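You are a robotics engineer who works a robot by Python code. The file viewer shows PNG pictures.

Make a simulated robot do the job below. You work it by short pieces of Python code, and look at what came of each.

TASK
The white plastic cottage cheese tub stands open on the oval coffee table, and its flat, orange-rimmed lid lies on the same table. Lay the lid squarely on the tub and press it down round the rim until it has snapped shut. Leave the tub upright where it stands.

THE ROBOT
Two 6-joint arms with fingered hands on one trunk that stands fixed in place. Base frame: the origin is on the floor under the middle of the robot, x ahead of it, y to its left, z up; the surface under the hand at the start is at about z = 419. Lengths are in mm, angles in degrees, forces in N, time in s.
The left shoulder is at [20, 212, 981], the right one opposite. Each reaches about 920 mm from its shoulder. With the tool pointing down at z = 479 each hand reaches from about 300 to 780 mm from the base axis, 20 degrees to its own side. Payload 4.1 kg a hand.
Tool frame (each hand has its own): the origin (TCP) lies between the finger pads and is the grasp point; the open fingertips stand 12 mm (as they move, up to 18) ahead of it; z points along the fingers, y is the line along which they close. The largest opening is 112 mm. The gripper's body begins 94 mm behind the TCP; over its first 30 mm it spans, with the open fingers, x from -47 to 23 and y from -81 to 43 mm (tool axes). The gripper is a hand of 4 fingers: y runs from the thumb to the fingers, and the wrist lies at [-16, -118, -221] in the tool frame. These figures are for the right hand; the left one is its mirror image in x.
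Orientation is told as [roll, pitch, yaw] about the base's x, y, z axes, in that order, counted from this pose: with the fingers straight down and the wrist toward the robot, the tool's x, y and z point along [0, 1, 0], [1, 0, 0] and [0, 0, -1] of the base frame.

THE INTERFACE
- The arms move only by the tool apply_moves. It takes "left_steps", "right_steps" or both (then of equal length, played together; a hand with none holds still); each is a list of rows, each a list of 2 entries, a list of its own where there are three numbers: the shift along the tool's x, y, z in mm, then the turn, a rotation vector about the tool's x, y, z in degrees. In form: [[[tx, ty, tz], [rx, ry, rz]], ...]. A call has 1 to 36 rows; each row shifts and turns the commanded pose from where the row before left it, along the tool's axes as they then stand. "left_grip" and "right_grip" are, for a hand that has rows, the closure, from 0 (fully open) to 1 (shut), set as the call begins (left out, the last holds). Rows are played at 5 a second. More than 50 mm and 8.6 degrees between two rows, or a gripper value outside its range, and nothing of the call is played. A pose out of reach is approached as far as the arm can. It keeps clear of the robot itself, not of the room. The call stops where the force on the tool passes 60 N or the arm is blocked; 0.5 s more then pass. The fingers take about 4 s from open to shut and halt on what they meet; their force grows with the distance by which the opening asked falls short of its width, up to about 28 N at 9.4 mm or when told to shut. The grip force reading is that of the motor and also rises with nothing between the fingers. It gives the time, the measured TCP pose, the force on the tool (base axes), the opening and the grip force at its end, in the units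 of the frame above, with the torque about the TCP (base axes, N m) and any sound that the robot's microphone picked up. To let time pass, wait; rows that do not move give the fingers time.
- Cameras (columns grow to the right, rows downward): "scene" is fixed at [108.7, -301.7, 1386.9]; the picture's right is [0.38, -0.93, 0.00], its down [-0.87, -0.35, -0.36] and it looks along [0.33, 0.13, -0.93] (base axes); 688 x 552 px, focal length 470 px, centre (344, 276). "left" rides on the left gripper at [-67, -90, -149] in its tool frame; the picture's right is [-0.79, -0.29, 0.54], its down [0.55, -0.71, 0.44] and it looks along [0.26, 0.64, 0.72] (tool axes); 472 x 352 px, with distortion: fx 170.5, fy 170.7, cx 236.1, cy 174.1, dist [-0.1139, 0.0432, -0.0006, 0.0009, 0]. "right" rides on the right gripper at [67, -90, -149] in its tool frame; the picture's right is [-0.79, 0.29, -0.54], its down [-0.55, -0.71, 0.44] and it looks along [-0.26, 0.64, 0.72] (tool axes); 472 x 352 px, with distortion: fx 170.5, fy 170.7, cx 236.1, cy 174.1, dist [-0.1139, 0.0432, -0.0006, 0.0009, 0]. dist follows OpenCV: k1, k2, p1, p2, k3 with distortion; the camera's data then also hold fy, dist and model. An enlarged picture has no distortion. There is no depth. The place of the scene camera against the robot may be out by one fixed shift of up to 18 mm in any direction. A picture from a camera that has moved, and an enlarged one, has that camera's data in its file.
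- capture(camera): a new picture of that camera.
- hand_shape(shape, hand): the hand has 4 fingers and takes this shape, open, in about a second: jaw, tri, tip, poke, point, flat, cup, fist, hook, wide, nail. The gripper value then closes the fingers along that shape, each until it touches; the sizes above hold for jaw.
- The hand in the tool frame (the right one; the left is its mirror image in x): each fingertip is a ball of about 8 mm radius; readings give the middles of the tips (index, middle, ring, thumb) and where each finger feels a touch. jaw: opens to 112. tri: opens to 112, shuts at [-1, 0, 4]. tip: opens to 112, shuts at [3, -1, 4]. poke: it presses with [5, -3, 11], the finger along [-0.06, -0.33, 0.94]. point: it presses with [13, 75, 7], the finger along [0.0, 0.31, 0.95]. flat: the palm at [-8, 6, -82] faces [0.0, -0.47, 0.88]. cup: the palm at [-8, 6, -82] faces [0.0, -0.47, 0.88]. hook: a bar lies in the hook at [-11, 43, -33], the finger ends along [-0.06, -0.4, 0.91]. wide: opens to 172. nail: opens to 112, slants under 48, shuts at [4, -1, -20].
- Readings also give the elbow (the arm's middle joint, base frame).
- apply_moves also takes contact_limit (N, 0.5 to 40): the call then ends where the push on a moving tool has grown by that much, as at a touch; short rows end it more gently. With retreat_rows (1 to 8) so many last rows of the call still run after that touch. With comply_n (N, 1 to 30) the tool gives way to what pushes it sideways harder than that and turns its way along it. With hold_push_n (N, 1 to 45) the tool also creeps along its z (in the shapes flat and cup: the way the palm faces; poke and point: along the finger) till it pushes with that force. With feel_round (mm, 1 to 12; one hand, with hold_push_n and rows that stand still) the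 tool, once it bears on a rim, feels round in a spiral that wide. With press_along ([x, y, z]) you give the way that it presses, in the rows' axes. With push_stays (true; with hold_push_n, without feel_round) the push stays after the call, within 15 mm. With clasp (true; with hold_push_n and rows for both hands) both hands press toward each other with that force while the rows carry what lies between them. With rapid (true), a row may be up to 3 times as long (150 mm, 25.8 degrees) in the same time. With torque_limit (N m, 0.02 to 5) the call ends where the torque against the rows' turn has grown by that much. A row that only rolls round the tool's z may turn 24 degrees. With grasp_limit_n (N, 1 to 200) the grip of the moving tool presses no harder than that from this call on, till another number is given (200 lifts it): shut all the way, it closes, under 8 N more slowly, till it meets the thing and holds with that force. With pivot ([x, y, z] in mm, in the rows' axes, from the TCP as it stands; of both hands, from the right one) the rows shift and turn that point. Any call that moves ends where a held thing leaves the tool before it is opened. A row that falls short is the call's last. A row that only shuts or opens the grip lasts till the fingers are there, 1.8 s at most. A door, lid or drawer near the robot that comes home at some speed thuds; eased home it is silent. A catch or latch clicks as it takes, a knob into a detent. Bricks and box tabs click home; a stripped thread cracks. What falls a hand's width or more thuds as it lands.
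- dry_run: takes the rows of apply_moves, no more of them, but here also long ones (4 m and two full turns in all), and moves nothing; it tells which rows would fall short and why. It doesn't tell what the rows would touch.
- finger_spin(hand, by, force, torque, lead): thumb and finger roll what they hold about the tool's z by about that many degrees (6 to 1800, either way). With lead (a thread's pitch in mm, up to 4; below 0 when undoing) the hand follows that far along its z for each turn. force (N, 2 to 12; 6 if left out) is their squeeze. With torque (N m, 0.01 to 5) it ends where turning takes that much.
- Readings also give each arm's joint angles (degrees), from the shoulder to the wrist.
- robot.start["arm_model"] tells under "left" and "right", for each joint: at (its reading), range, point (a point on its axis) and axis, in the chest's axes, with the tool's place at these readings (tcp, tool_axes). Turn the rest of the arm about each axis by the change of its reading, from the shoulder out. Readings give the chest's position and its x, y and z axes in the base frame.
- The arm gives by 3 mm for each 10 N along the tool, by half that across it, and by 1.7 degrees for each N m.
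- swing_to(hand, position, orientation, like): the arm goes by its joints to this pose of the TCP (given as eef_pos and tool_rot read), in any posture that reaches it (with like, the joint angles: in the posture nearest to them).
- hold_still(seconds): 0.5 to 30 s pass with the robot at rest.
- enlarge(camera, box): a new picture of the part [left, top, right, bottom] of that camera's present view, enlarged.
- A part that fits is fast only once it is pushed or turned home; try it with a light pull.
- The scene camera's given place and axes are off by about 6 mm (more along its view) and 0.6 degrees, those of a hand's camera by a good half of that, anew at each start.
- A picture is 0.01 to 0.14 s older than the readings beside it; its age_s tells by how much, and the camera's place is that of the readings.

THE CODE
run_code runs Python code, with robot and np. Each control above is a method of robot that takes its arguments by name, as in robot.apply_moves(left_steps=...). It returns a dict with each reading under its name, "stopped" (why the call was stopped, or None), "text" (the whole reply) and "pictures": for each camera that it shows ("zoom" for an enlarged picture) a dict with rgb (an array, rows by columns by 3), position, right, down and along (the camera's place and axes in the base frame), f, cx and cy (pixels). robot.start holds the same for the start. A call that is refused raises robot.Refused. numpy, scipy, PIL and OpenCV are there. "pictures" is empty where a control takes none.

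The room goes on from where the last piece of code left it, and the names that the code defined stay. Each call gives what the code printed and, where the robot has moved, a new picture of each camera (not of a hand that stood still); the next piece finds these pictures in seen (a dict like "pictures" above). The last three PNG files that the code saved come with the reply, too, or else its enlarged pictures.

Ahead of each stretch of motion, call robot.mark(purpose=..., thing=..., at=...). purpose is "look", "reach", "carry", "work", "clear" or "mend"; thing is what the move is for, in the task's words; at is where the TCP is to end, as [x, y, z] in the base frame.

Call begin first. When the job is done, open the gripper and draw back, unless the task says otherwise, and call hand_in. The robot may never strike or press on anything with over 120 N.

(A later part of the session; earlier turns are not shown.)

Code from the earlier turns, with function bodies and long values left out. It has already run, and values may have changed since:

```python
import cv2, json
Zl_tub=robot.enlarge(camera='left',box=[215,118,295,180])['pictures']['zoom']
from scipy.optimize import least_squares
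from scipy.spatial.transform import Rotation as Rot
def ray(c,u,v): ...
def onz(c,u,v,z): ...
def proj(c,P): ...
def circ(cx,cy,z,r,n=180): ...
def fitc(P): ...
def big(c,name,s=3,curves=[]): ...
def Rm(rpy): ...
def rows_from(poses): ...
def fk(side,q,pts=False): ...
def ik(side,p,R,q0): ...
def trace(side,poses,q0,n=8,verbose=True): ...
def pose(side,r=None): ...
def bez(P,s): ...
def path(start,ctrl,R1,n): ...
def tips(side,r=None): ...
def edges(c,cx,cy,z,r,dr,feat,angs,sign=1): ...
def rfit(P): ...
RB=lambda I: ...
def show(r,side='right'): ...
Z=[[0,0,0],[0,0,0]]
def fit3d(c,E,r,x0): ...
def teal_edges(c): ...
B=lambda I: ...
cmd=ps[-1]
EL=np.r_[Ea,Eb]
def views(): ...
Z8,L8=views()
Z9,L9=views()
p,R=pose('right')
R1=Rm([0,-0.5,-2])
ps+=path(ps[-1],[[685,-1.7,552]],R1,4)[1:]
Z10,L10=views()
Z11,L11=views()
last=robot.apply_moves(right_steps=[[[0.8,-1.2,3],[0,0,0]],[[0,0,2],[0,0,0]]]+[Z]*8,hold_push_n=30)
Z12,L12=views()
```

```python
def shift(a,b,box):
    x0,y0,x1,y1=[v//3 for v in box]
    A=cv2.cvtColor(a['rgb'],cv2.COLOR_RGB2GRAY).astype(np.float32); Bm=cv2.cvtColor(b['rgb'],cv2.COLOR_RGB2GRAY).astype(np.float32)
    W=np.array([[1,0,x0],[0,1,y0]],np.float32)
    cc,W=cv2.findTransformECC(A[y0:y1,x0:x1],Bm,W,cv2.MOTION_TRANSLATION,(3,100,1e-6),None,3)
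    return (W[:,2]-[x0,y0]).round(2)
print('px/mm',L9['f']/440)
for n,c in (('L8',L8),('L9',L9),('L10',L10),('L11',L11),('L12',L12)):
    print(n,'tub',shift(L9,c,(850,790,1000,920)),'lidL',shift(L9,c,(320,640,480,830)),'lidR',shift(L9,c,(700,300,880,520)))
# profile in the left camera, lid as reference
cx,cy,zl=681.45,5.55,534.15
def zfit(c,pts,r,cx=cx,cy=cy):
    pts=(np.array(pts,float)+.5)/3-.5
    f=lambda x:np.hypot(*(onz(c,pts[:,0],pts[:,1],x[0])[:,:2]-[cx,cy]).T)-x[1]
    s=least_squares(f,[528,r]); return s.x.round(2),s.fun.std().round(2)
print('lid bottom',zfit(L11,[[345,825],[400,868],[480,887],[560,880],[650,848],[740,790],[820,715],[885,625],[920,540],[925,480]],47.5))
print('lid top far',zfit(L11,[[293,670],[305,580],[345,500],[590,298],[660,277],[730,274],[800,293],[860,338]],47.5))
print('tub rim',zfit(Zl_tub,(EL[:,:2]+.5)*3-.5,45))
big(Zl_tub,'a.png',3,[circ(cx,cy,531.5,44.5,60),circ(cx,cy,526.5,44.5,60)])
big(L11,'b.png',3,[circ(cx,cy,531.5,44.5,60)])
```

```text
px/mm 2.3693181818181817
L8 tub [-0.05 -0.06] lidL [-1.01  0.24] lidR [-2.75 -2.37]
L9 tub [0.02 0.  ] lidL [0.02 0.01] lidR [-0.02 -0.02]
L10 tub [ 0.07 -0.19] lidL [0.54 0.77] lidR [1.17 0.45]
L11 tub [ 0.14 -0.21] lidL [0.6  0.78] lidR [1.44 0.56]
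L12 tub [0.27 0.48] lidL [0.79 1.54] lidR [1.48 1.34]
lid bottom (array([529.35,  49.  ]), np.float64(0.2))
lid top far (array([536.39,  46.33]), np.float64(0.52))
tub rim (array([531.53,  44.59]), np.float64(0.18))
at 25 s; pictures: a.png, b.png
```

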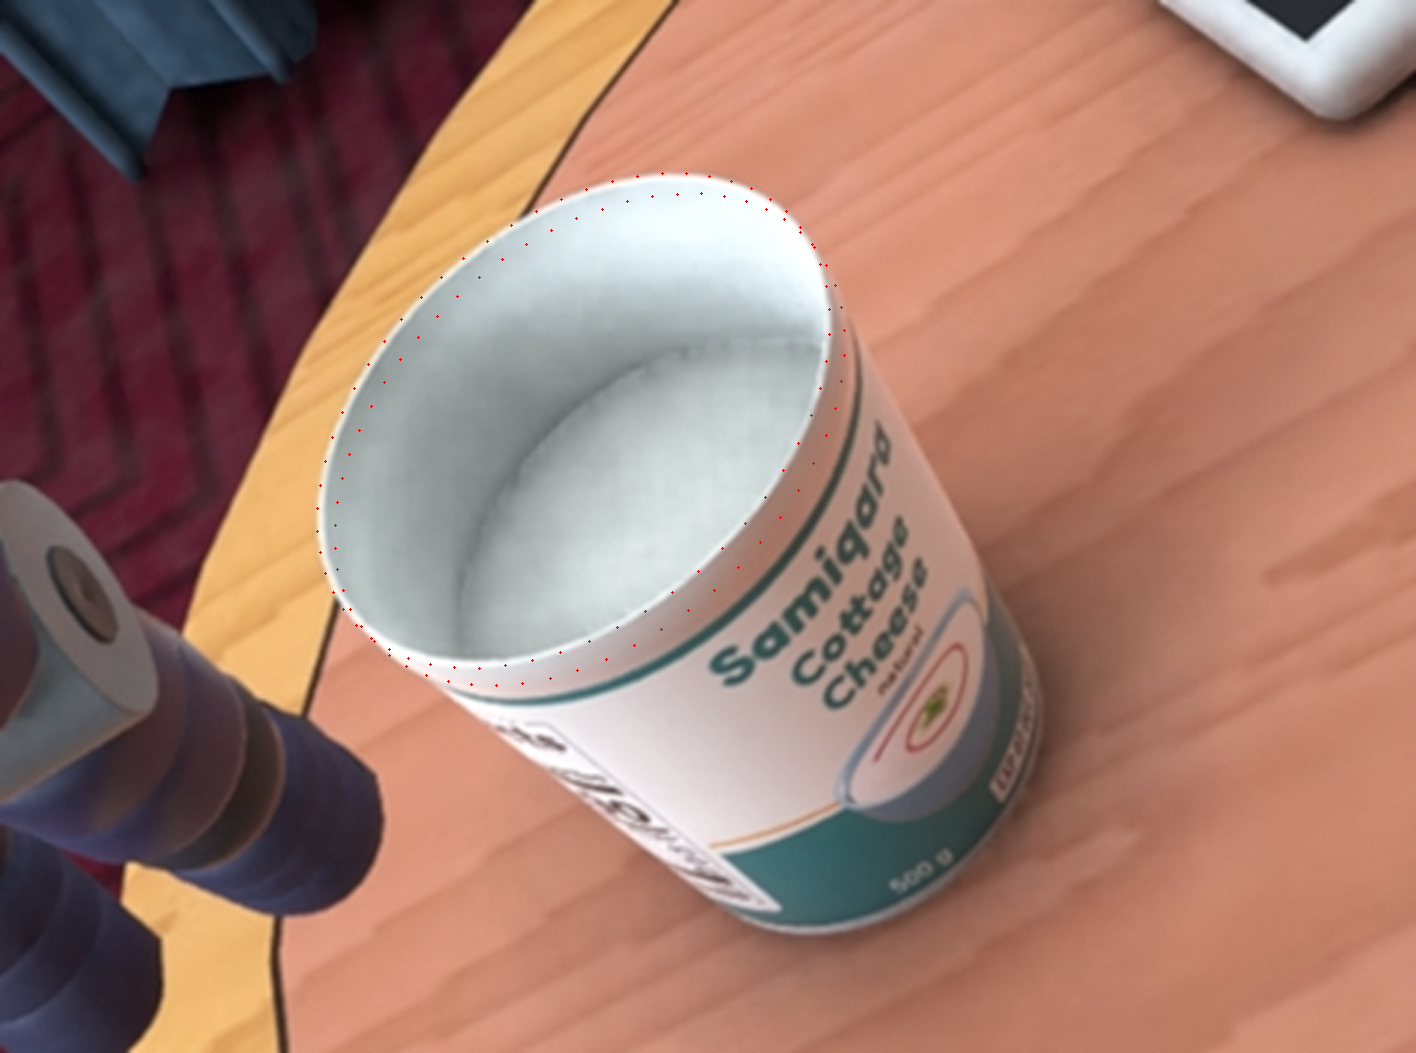

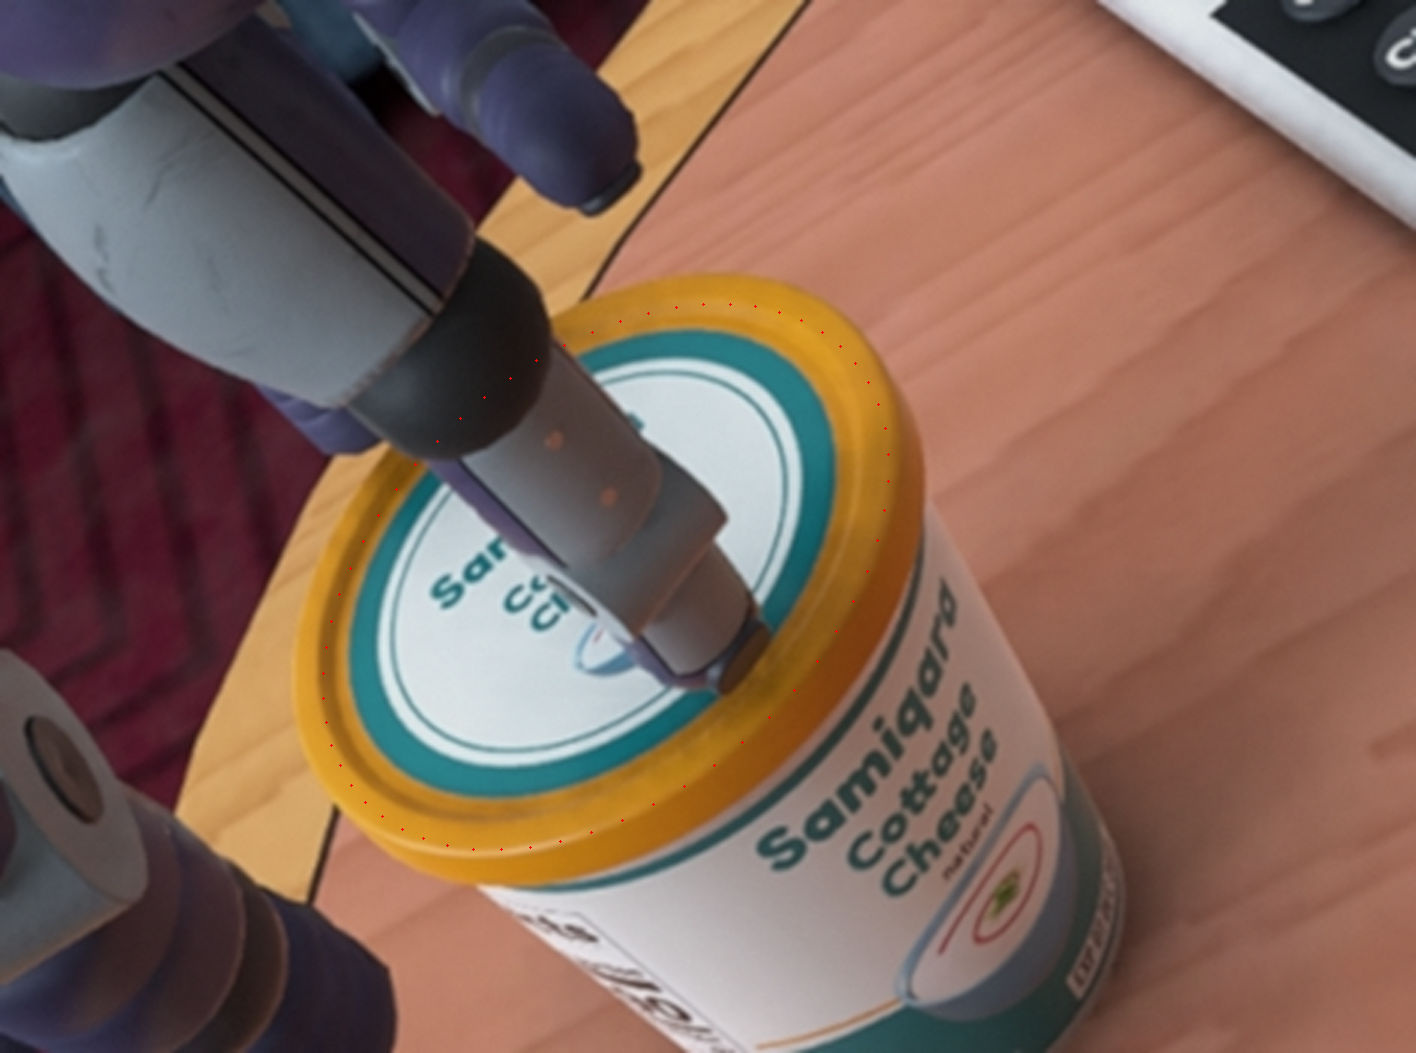

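```python
C=np.array([683.0,-1.0,532.0]); TH=np.array([1.0,-48.5,12.5]); WR=np.array([-16,-118,-221.]); CAM=np.array([67,-90,-149.])
def press_pose(az,h=0,r=41.5):
    a=np.radians(az); pt=C+[r*np.cos(a),r*np.sin(a),h]
    R=Rm([9*np.sin(a) if np.sin(a)>0 else 2*np.sin(a),-8-7*np.cos(a),-4])
    return pt-R@TH,R
q=last['right_joint angles']
for az in (135,90,45,0,-45,-90,-135):
    p,R=press_pose(az,-8); q,e=ik('right',p,R,q)
    print(az,p.round(),q.round(),round(e,1),'wrist',(p+R@WR).round(),'cam',(p+R@CAM).round(),'idx',(p+R@[10,42,12.5]).round(),'mid',(p+R@[-11,42,12.5]).round())
print(robot.dry_run(right_steps=rows_from([pose('right')]+[press_pose(az,0) for az in (135,90,45,0,-45,-90,-135)]))['text'])
p,R=pose('right'); print(p+R@WR,p+R@CAM)
```

```text
135 [701.  23. 539.] [  -9.   97.    0.   34.  114.  -20. -114.] 0.0 wrist [569.  -9. 750.] cam [607.  79. 689.] idx [744.  31. 530.] mid [743.  10. 527.]
90 [729.  34. 543.] [  -8.  102.    0.   25.  116.  -18. -118.] 0.0 wrist [579.  -6. 740.] cam [621.  85. 686.] idx [773.  43. 538.] mid [772.  22. 535.]
45 [757.  23. 547.] [  -7.  109.    0.    9.  124.  -20. -130.] 0.0 wrist [590.  -6. 733.] cam [638.  81. 678.] idx [801.  31. 545.] mid [800.  10. 543.]
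0 [768.  -5. 549.] [  -7.  112.    0.    2.  120.  -24. -132.] 3.2 wrist [596.  -9. 732.] cam [647.  71. 669.] idx [812.   2. 547.] mid [811. -19. 547.]
-45 [757. -34. 547.] [  -4.  120.    0.  -15.  138.  -30. -154.] 0.0 wrist [592. -33. 736.] cam [641.  45. 670.] idx [801. -28. 544.] mid [799. -48. 545.]
-90 [729. -46. 543.] [  -2.  125.    0.  -27.  147.  -40. -165.] 0.0 wrist [581. -44. 746.] cam [625.  33. 676.] idx [773. -40. 536.] mid [772. -61. 537.]
-135 [701. -34. 539.] [  -3.  127.    0.  -32.  150.  -47. -167.] 0.0 wrist [571. -36. 754.] cam [609.  43. 681.] idx [744. -28. 529.] mid [743. -49. 529.]
every row is in reach
right fingertips at the last pose, as now bent (base frame): [[738.0, -26.0, 529.0], [737.0, -47.0, 530.0], [668.0, -57.0, 586.0], [652.0, -31.0, 525.0]]
[570.18735676 -14.48853515 765.46120766] [600.86159717  67.64530871 693.55764261]
at 25 s; pictures: scene
```

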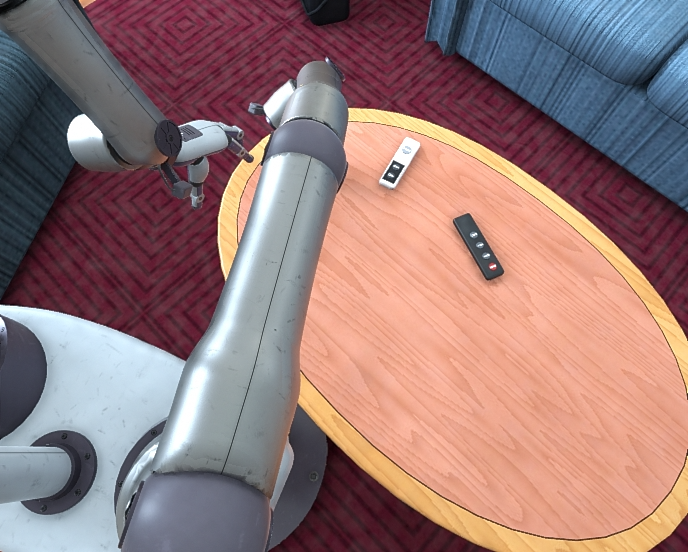

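```python
def press_pose(az,h=0,r=41.0):
    a=np.radians(az); pt=C+[r*np.cos(a),r*np.sin(a),h]
    R=Rm([10*np.sin(a) if np.sin(a)>0 else 2*np.sin(a),-11-9*np.cos(a),-4])
    return pt-R@TH,R
def thumb(r=None):
    p,R=pose('right',r); return p+R@TH
def hop(start,az,h=6):
    p1,R1=press_pose(az,h); p0,R0_=start
    t0=p0+R0_@TH; t1=p1+R1@TH
    rv=Rot.from_matrix(R0_.T@R1).as_rotvec(); top=C[2]+h+4
    ps=[start]
    for e,z in ((0,(t0[2]+top)/2+1),(0.06,top-1),(0.4,top+1),(0.8,top),(1,t1[2])):
        R=R0_@Rot.from_rotvec(rv*e).as_matrix(); t=t0*(1-e)+t1*e; t[2]=z
        ps.append((t-R@TH,R))
    return ps
def press(az,F=26):
    global last,cmd
    robot.mark(purpose='work',thing='rim of the lid',at=press_pose(az)[0].round(1).tolist())
    ps=hop(cmd,az); last=robot.apply_moves(right_steps=rows_from(ps))
    heard=[l for l in last['text'].split('\n') if 'heard' in l]
    p,R=pose('right'); want=ps[-1][0]+ps[-1][1]@TH; err=want-thumb()
    print('az',az,'hover',thumb().round(1),'err',err.round(1),last['right_force'],last['stopped'],heard)
    if last['stopped'] or np.abs(err[:2]).max()>7: return False
    d=np.r_[err[:2]*0.8,-max(0,thumb()[2]-C[2]-3)]
    last=robot.apply_moves(right_steps=[[(R.T@d).tolist(),[0,0,0]]]+[Z]*3,hold_push_n=F,press_along=(R.T@[0,0,-1]).tolist())
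    show(last); print('thumb',thumb().round(1),tips('right')[3].round(1))
    pc=p+d; pc[2]=last['right_eef_pos'][2]-KZ*last['right_force'][2]; cmd=(pc,R)
    return last['stopped'] is None
KZ=0.3
cmd=(np.array([683.5,-1.5,543.7-9]),Rm([0,-0.3,-2]))
press(135)
Z13,L13=views()
```

```text
az 135 hover [653.6  28.3 533.7] err [ 0.4 -0.3  4.3] [-2.2, -2.2, 8.0] None []
stopped: None
t: 27.8
right_eef_pos: [699.5, 19.9, 548.5]
right_tool_rot: [6.7, -3.1, -4.0]
right_force: [-5.0, -4.0, 24.1]
right_mean force: [-3.57, -3.09, 23.24]
right_moment: [-0.1, 1.26, 0.19]
right_opening: 68.7
right_finger_force: 0.1
right_shape: tri
right_fingertips: [[10.0, 41.7, 4.0], [-11.3, 41.2, 3.6], [-27.9, -21.6, -44.7], [-1.6, -45.2, 2.8]]
right_touch: [-, -, -, [-7.1, -47.9, 11.9]]
right_joint angles: [-9.2, 95.3, 0.0, 37.4, 111.8, -19.8, -112.0]
right_elbow: [382.0, -135.5, 936.3]
right joints allow a turn about the tool's z of: [30.0, -10.0]
thumb [652.   25.7 533.6] [654.5  21.8 543.1]
R 896 [682.41  -0.41 529.13] [ 0.17 -0.03]
L 1381 [681.21   6.28 534.28] [-0.21  0.01]
  L at z=530 (array([686.1334558 ,   5.75688228,  38.75539155]), np.float64(0.06977630755667974))
at 28 s; pictures: scene, right, a.png, b.png
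```

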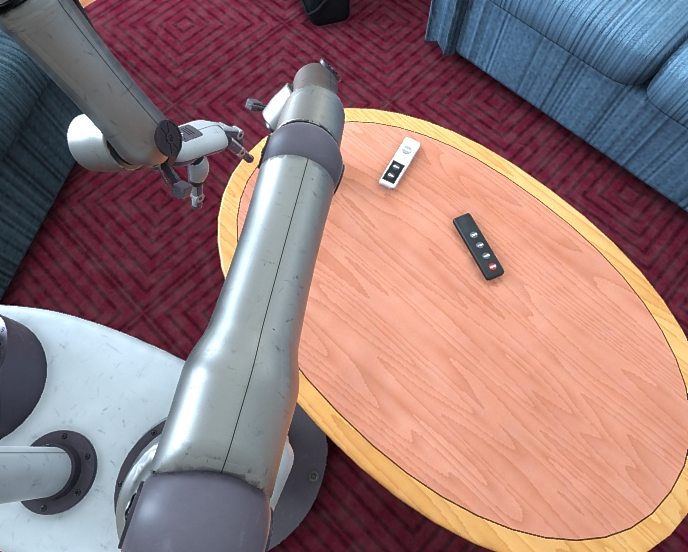

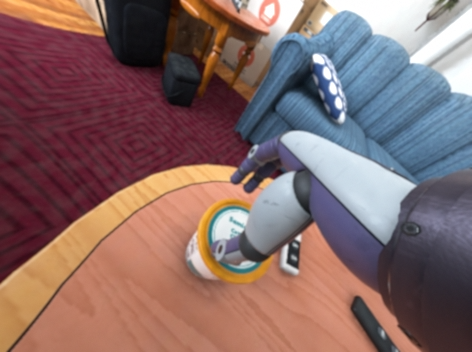

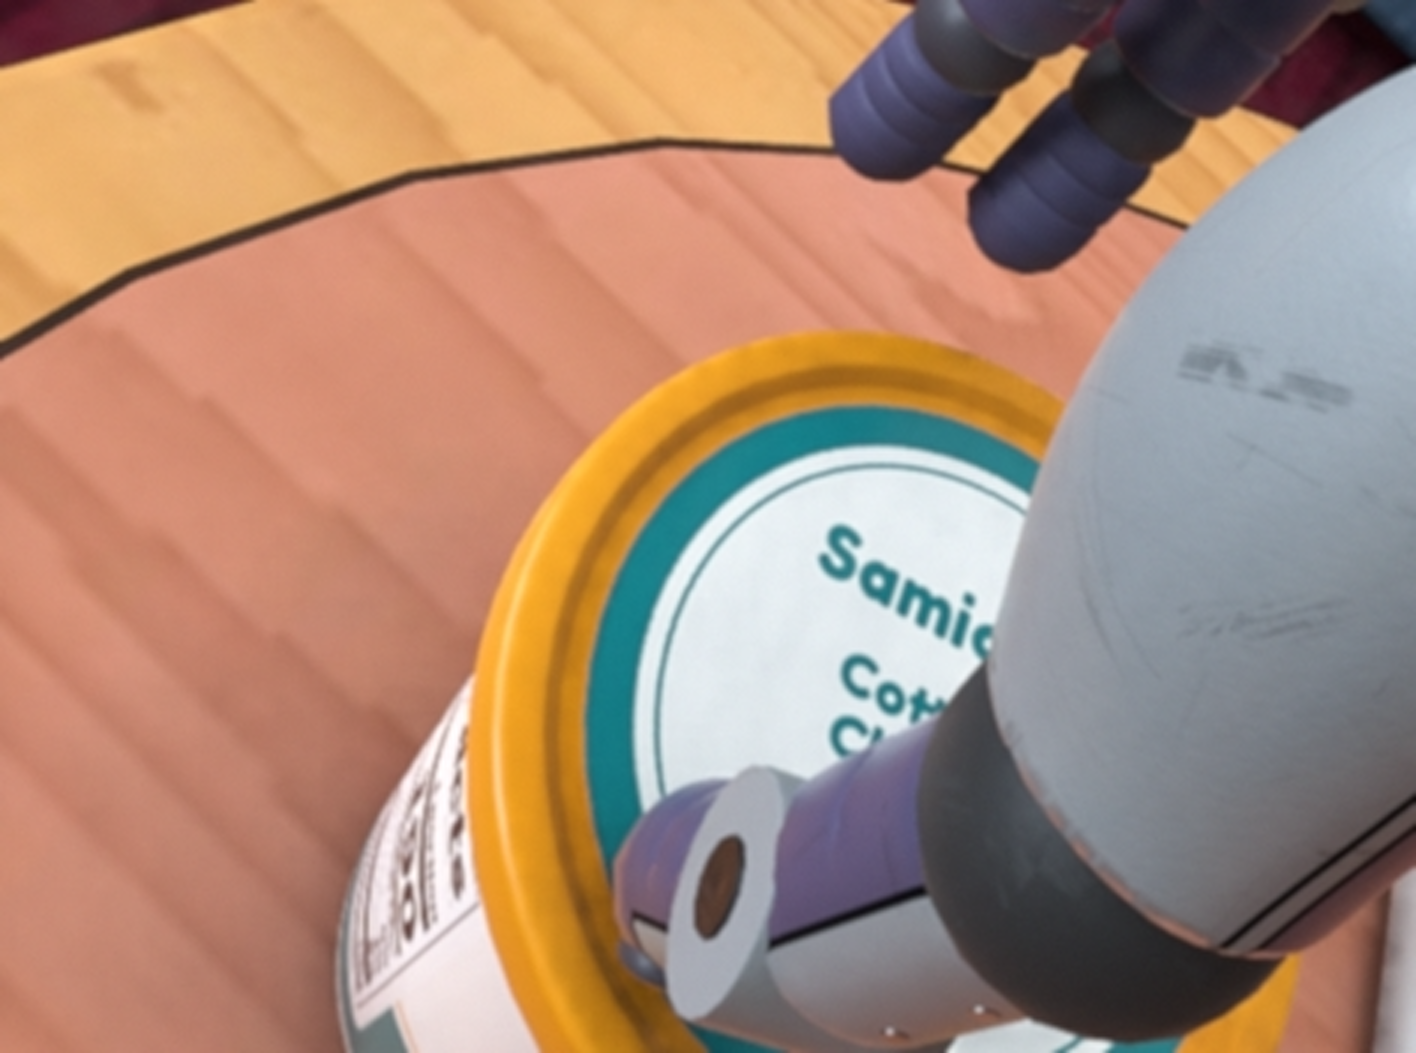

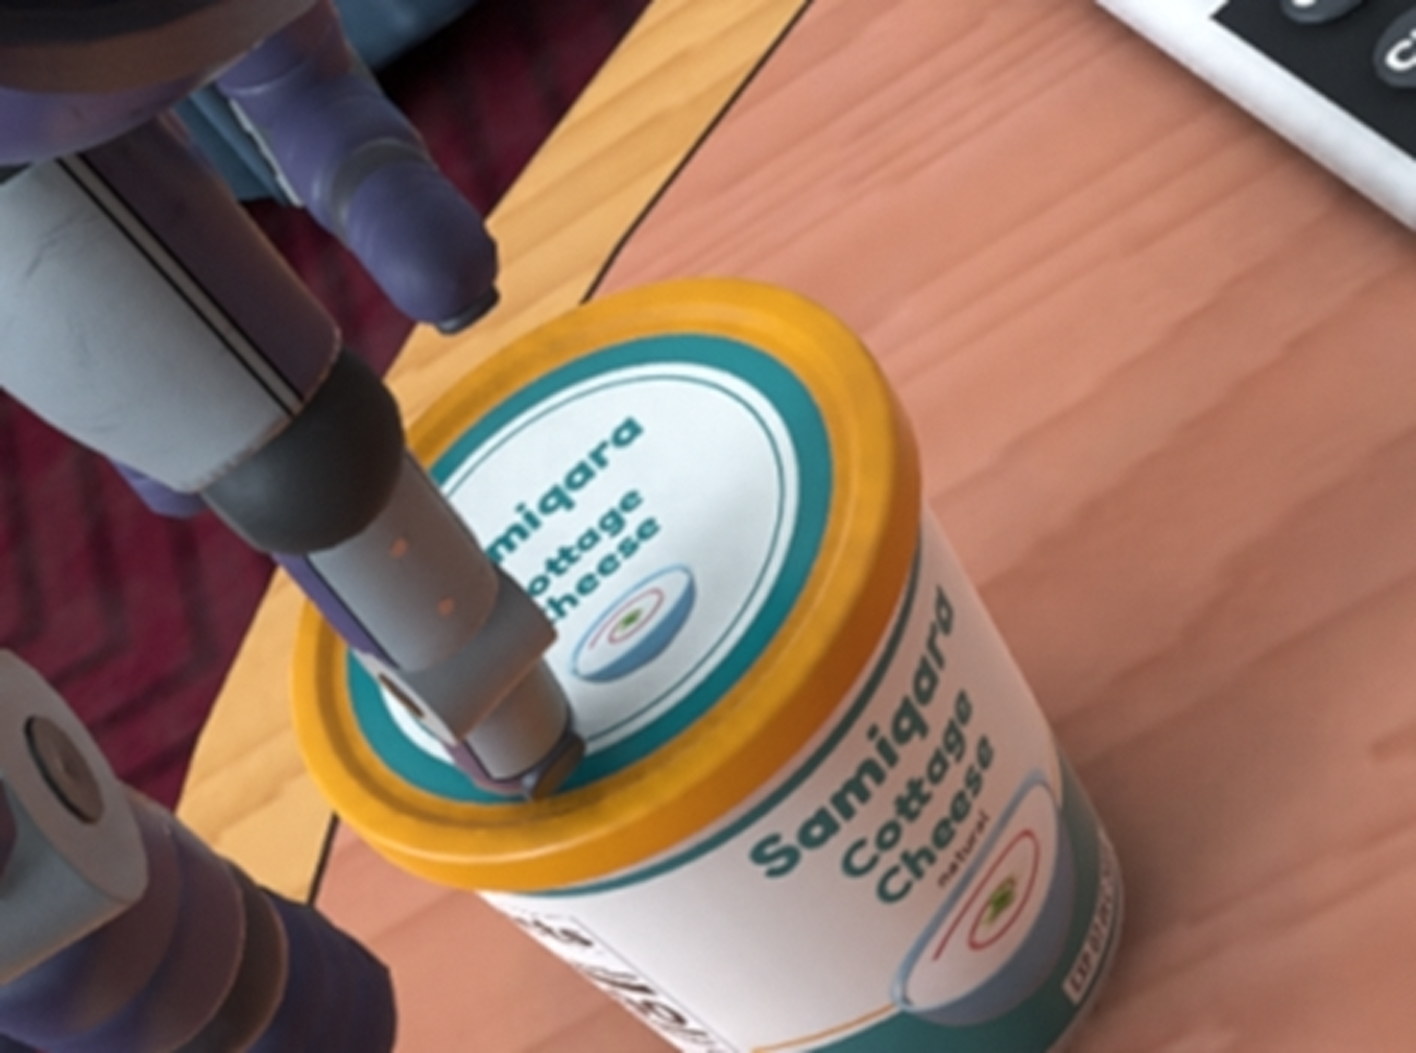

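```python
KZ=0.57; C=np.array([683.0,-0.7,533.0])
cmd[0][2]=last['right_eef_pos'][2]-KZ*24
TH=np.array([-5.0,-48.0,12.5])
press(90)
def views():
    global last
    uv=proj(robot.capture(camera='right')['pictures']['right'],C)[0]
    a=robot.enlarge(camera='right',box=[int(uv[0]-70),int(uv[1]-52),int(uv[0]+70),int(uv[1]+52)])['pictures']['zoom']
    b=robot.enlarge(camera='left',box=[215,112,290,168])['pictures']['zoom']
    big(a,'a.png',2); big(b,'b.png',3)
    o,i=teal_edges(b); x=fit3d(b,o,38.1,[685,2,530]); print('L',len(o),x[:3].round(2),np.degrees(x[3:]).round(2),rfit(onz(b,o[:,0],o[:,1],530))[0].round(2))
    return a,b
Z14,L14=views()
```

```text
az 90 hover [683.   40.4 539. ] err [ 0.  -0.1  0. ] [-1.0, 0.7, 0.0] None []
stopped: None
t: 30.6
right_eef_pos: [729.2, 40.1, 553.4]
right_tool_rot: [10.5, -10.5, -4.2]
right_force: [-1.4, 1.5, 23.3]
right_mean force: [-1.99, 1.13, 18.27]
right_moment: [0.12, 1.03, -0.02]
right_opening: 68.4
right_finger_force: 0.1
right_shape: tri
right_fingertips: [[10.0, 41.7, 4.0], [-11.3, 41.2, 3.6], [-27.9, -21.6, -44.7], [3.2, -42.1, 4.3]]
right_touch: [-, -, -, [-3.2, -45.1, 12.8]]
right_joint angles: [-10.5, 99.2, 0.0, 30.5, 100.6, -16.2, -99.6]
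right_elbow: [377.1, -119.0, 914.3]
right joints allow a turn about the tool's z of: [20.0, -10.0]
thumb [684.3  40.7 531.7] [688.9  47.  542.1]
L 1541 [681.48   6.36 534.05] [-0.04 -0.05] [686.14   5.87  38.66]
at 31 s; pictures: scene, right, a.png, b.png
```

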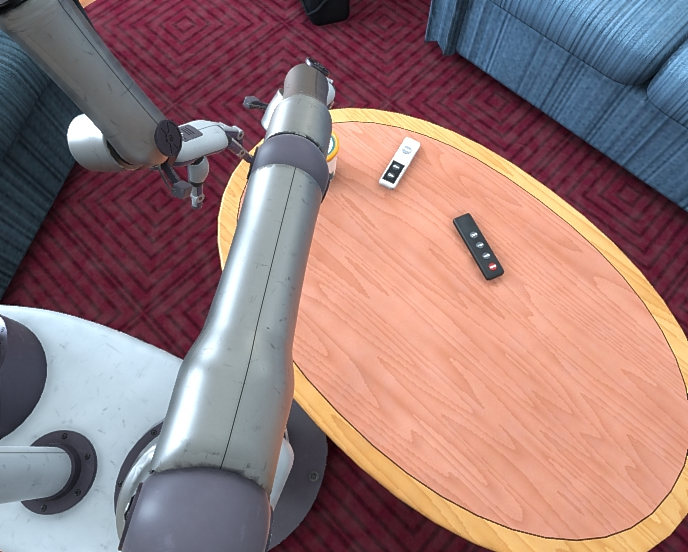

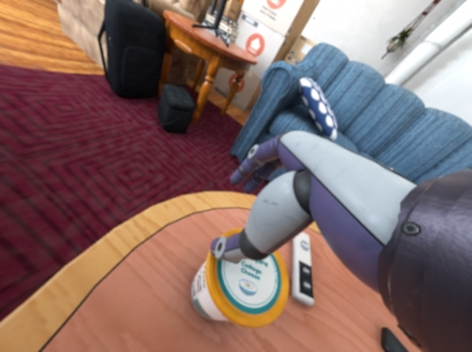

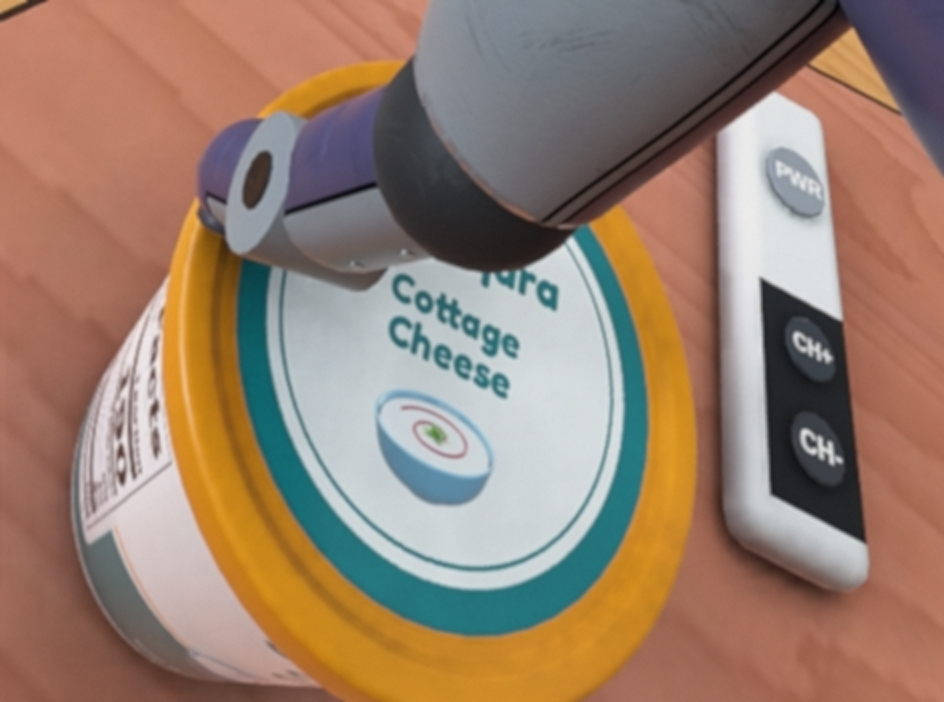

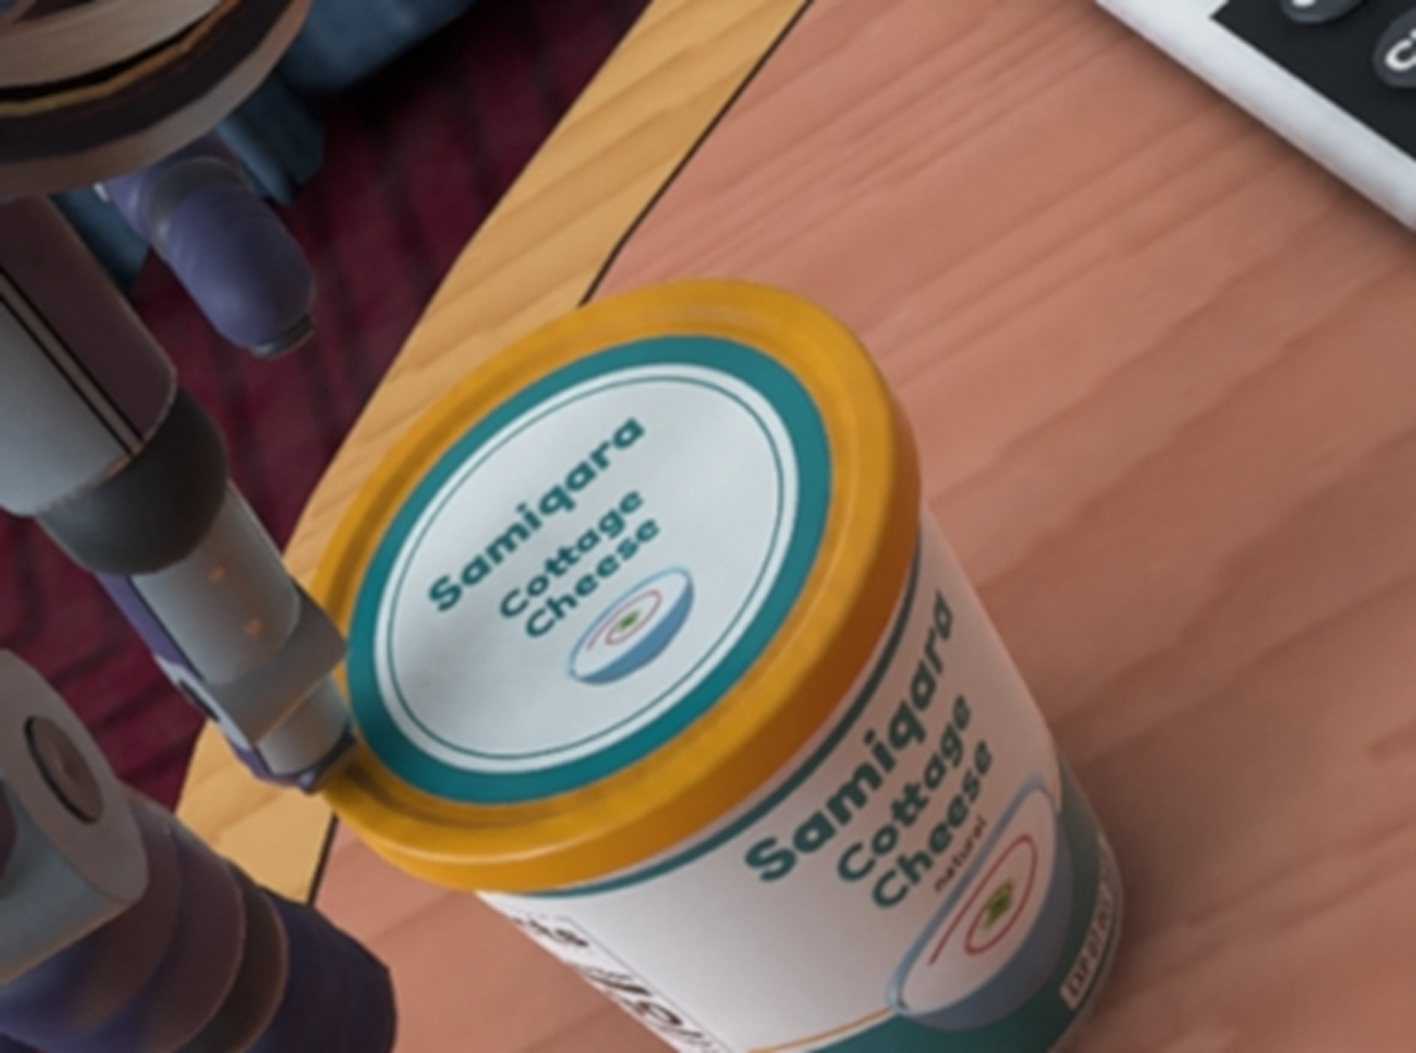

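```python
TH=np.array([-4.0,-46.5,12.5])
ok=press(45,30)
if ok:
    TH=np.array([0.0,-46.0,12.5]); ok=press(0,30)
Z15,L15=views()
```

```text
az 45 hover [713.3  29.  539.5] err [-1.3 -0.7 -0.5] [0.3, 0.7, 0.1] None []
stopped: None
t: 33.6
right_eef_pos: [755.2, 30.1, 554.0]
right_tool_rot: [7.8, -17.1, -4.3]
right_force: [2.9, 4.1, 21.8]
right_mean force: [0.49, 2.24, 16.07]
right_moment: [0.11, 0.6, -0.1]
right_opening: 62.6
right_finger_force: 0.0
right_shape: tri
right_fingertips: [[10.0, 41.7, 4.0], [-11.3, 41.2, 3.6], [-27.9, -21.6, -44.7], [4.4, -32.7, 3.2]]
right_touch: [-, -, -, [-1.9, -35.6, 13.7]]
right_joint angles: [-10.7, 104.5, 0.0, 20.5, 92.8, -17.7, -95.8]
right_elbow: [366.3, -103.6, 885.1]
right joints allow a turn about the tool's z of: [10.0, -10.0]
thumb [714.5  30.9 528. ] [725.1  37.2 541.9]
az 0 hover [723.3  -2.  538.2] err [0.7 1.3 0.8] [-1.0, 0.0, 1.0] None []
stopped: None
t: 36.5
right_eef_pos: [767.2, -2.2, 555.5]
right_tool_rot: [0.0, -20.0, -4.3]
right_force: [3.8, 0.3, 19.5]
right_mean force: [1.97, 0.42, 14.13]
right_moment: [0.18, 0.48, 0.01]
right_opening: 62.3
right_finger_force: 0.1
right_shape: tri
right_fingertips: [[10.0, 41.7, 4.0], [-11.3, 41.2, 3.6], [-27.9, -21.6, -44.7], [1.1, -32.8, 2.9]]
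right_touch: [-, -, -, [5.3, -36.0, 12.8]]
right_joint angles: [-10.6, 106.8, 0.0, 15.3, 90.4, -23.3, -99.5]
right_elbow: [360.7, -101.8, 870.3]
right joints allow a turn about the tool's z of: [0.0, -20.0]
thumb [728.4   0.7 528. ] [737.5   1.1 541.6]
Traceback (most recent call last):
  File "code25", line 6, in <module>
    Z15,L15=views()
            ~~~~~^^
  File "code24", line 9, in views
    a=robot.enlarge(camera='right',box=[int(uv[0]-70),int(uv[1]-52),int(uv[0]+70),int(uv[1]+52)])['pictures']['zoom']
      ~~~~~~~~~~~~~^^^^^^^^^^^^^^^^^^^^^^^^^^^^^^^^^^^^^^^^^^^^^^^^^^^^^^^^^^^^^^^^^^^^^^^^^^^^^^
Refused: 355 is not a number from 0 to 352
at 37 s; pictures: scene, right
```

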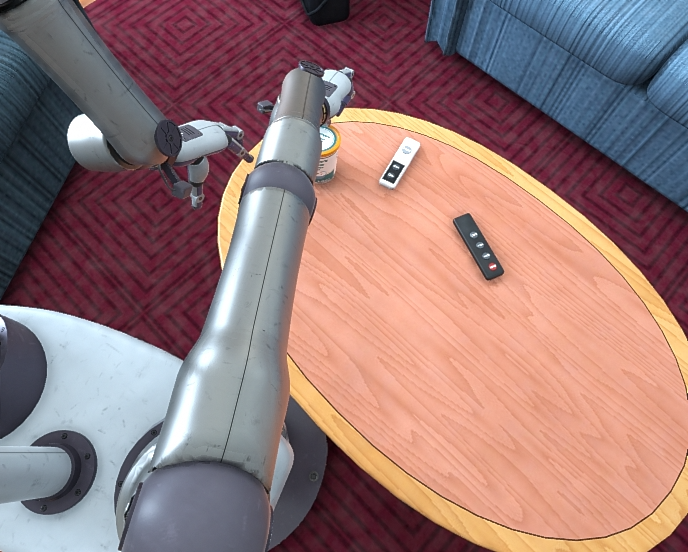

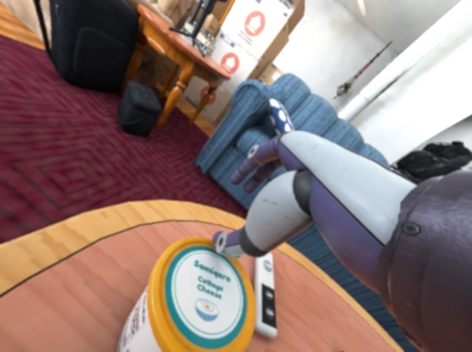

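```python
def views():
    uv=proj(robot.capture(camera='right')['pictures']['right'],C)[0]; uv[1]=min(uv[1],299)
    a=robot.enlarge(camera='right',box=[int(uv[0]-70),int(uv[1]-52),int(uv[0]+70),int(uv[1]+52)])['pictures']['zoom']
    b=robot.enlarge(camera='left',box=[215,118,295,180])['pictures']['zoom']
    big(a,'a.png',2); big(b,'b.png',3)
    for n,c in (('R',a),('L',b)):
        o,i=teal_edges(c); x=fit3d(c,o,38.1,[685,2,530]); print(n,len(o),x[:3].round(2),np.degrees(x[3:]).round(2),rfit(onz(c,o[:,0],o[:,1],530))[0].round(2))
    return a,b
Z15,L15=views()
```

```text
R 2535 [686.08   4.24 527.12] [-86.04 100.08] [691.57  -2.15  38.77]
L 1254 [646.24  11.67 580.65] [ 1.02692975e+15 -8.07752060e+13] [697.96   6.81  38.66]
at 38 s; pictures: a.png, b.png
```

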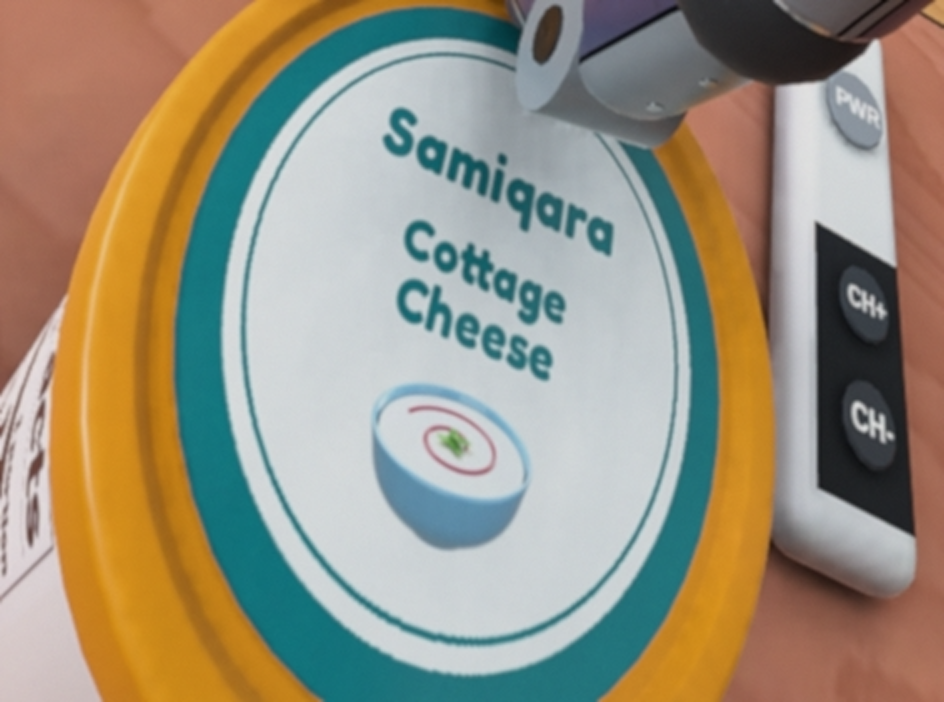

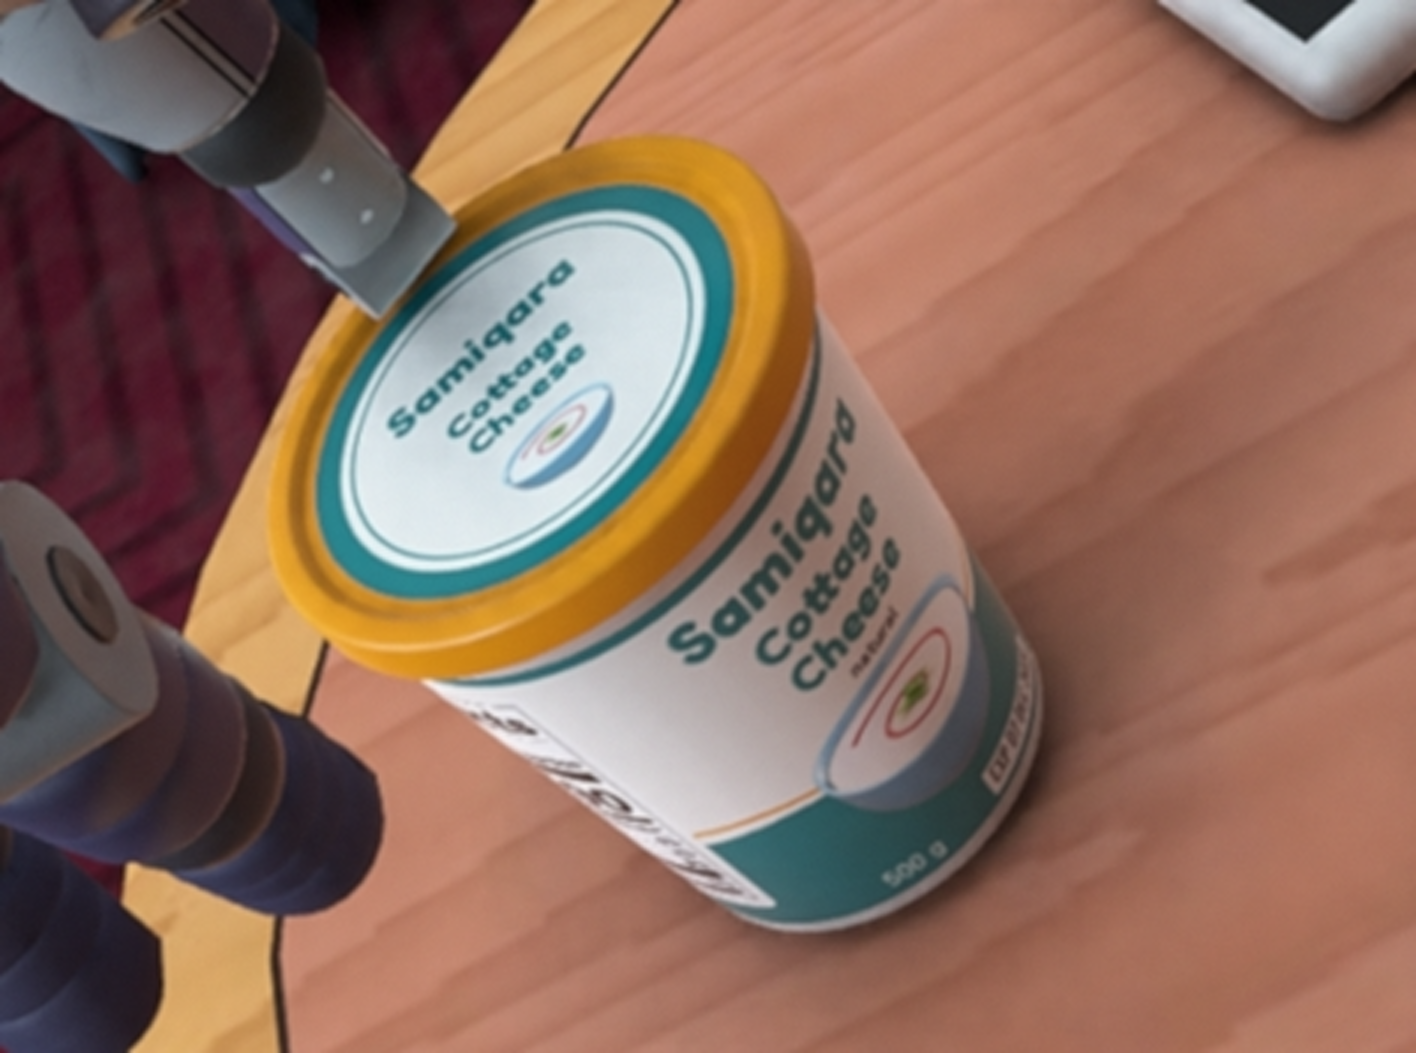

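```python
p,R=cmd
robot.mark(purpose='work',thing='rim of the lid',at=(p+[-3,0,20]).round(1).tolist())
ps=[(p+[-3*min(1,d/8),0,d],R) for d in (0,2,4,6,8,10,12.5,16,20)]
last=robot.apply_moves(right_steps=rows_from(ps)); show(last); print(ps[-1][0],thumb())
Z16,L16=views()
```

```text
stopped: None
t: 40.5
right_eef_pos: [758.9, -3.7, 562.5]
right_tool_rot: [-0.2, -20.2, -4.3]
right_force: [0.6, 0.2, 2.7]
right_moment: [0.02, 0.1, -0.02]
right_opening: 75.0
right_finger_force: 0.1
right_shape: tri
right_fingertips: [[10.0, 41.7, 4.0], [-11.3, 41.2, 3.6], [-27.9, -21.6, -44.7], [-0.8, -52.0, 0.2]]
right_touch: [-, -, -, [3.0, -56.0, 10.2]]
right_joint angles: [-12.4, 102.1, 0.0, 26.3, 77.5, -25.6, -84.4]
right_elbow: [366.3, -102.1, 898.7]
right joints allow a turn about the tool's z of: [10.0, -20.0]
[759.72828082  -3.62141687 564.385     ] [720.15162075  -0.83025104 534.88519153]
R 2108 [681.58  -2.22 529.24] [ 0.22 -0.51] [681.34  -1.73  37.75]
L 1332 [679.46   4.98 533.76] [-0.03 -0.21] [683.75   4.52  38.61]
at 40 s; pictures: scene, right, a.png, b.png
```

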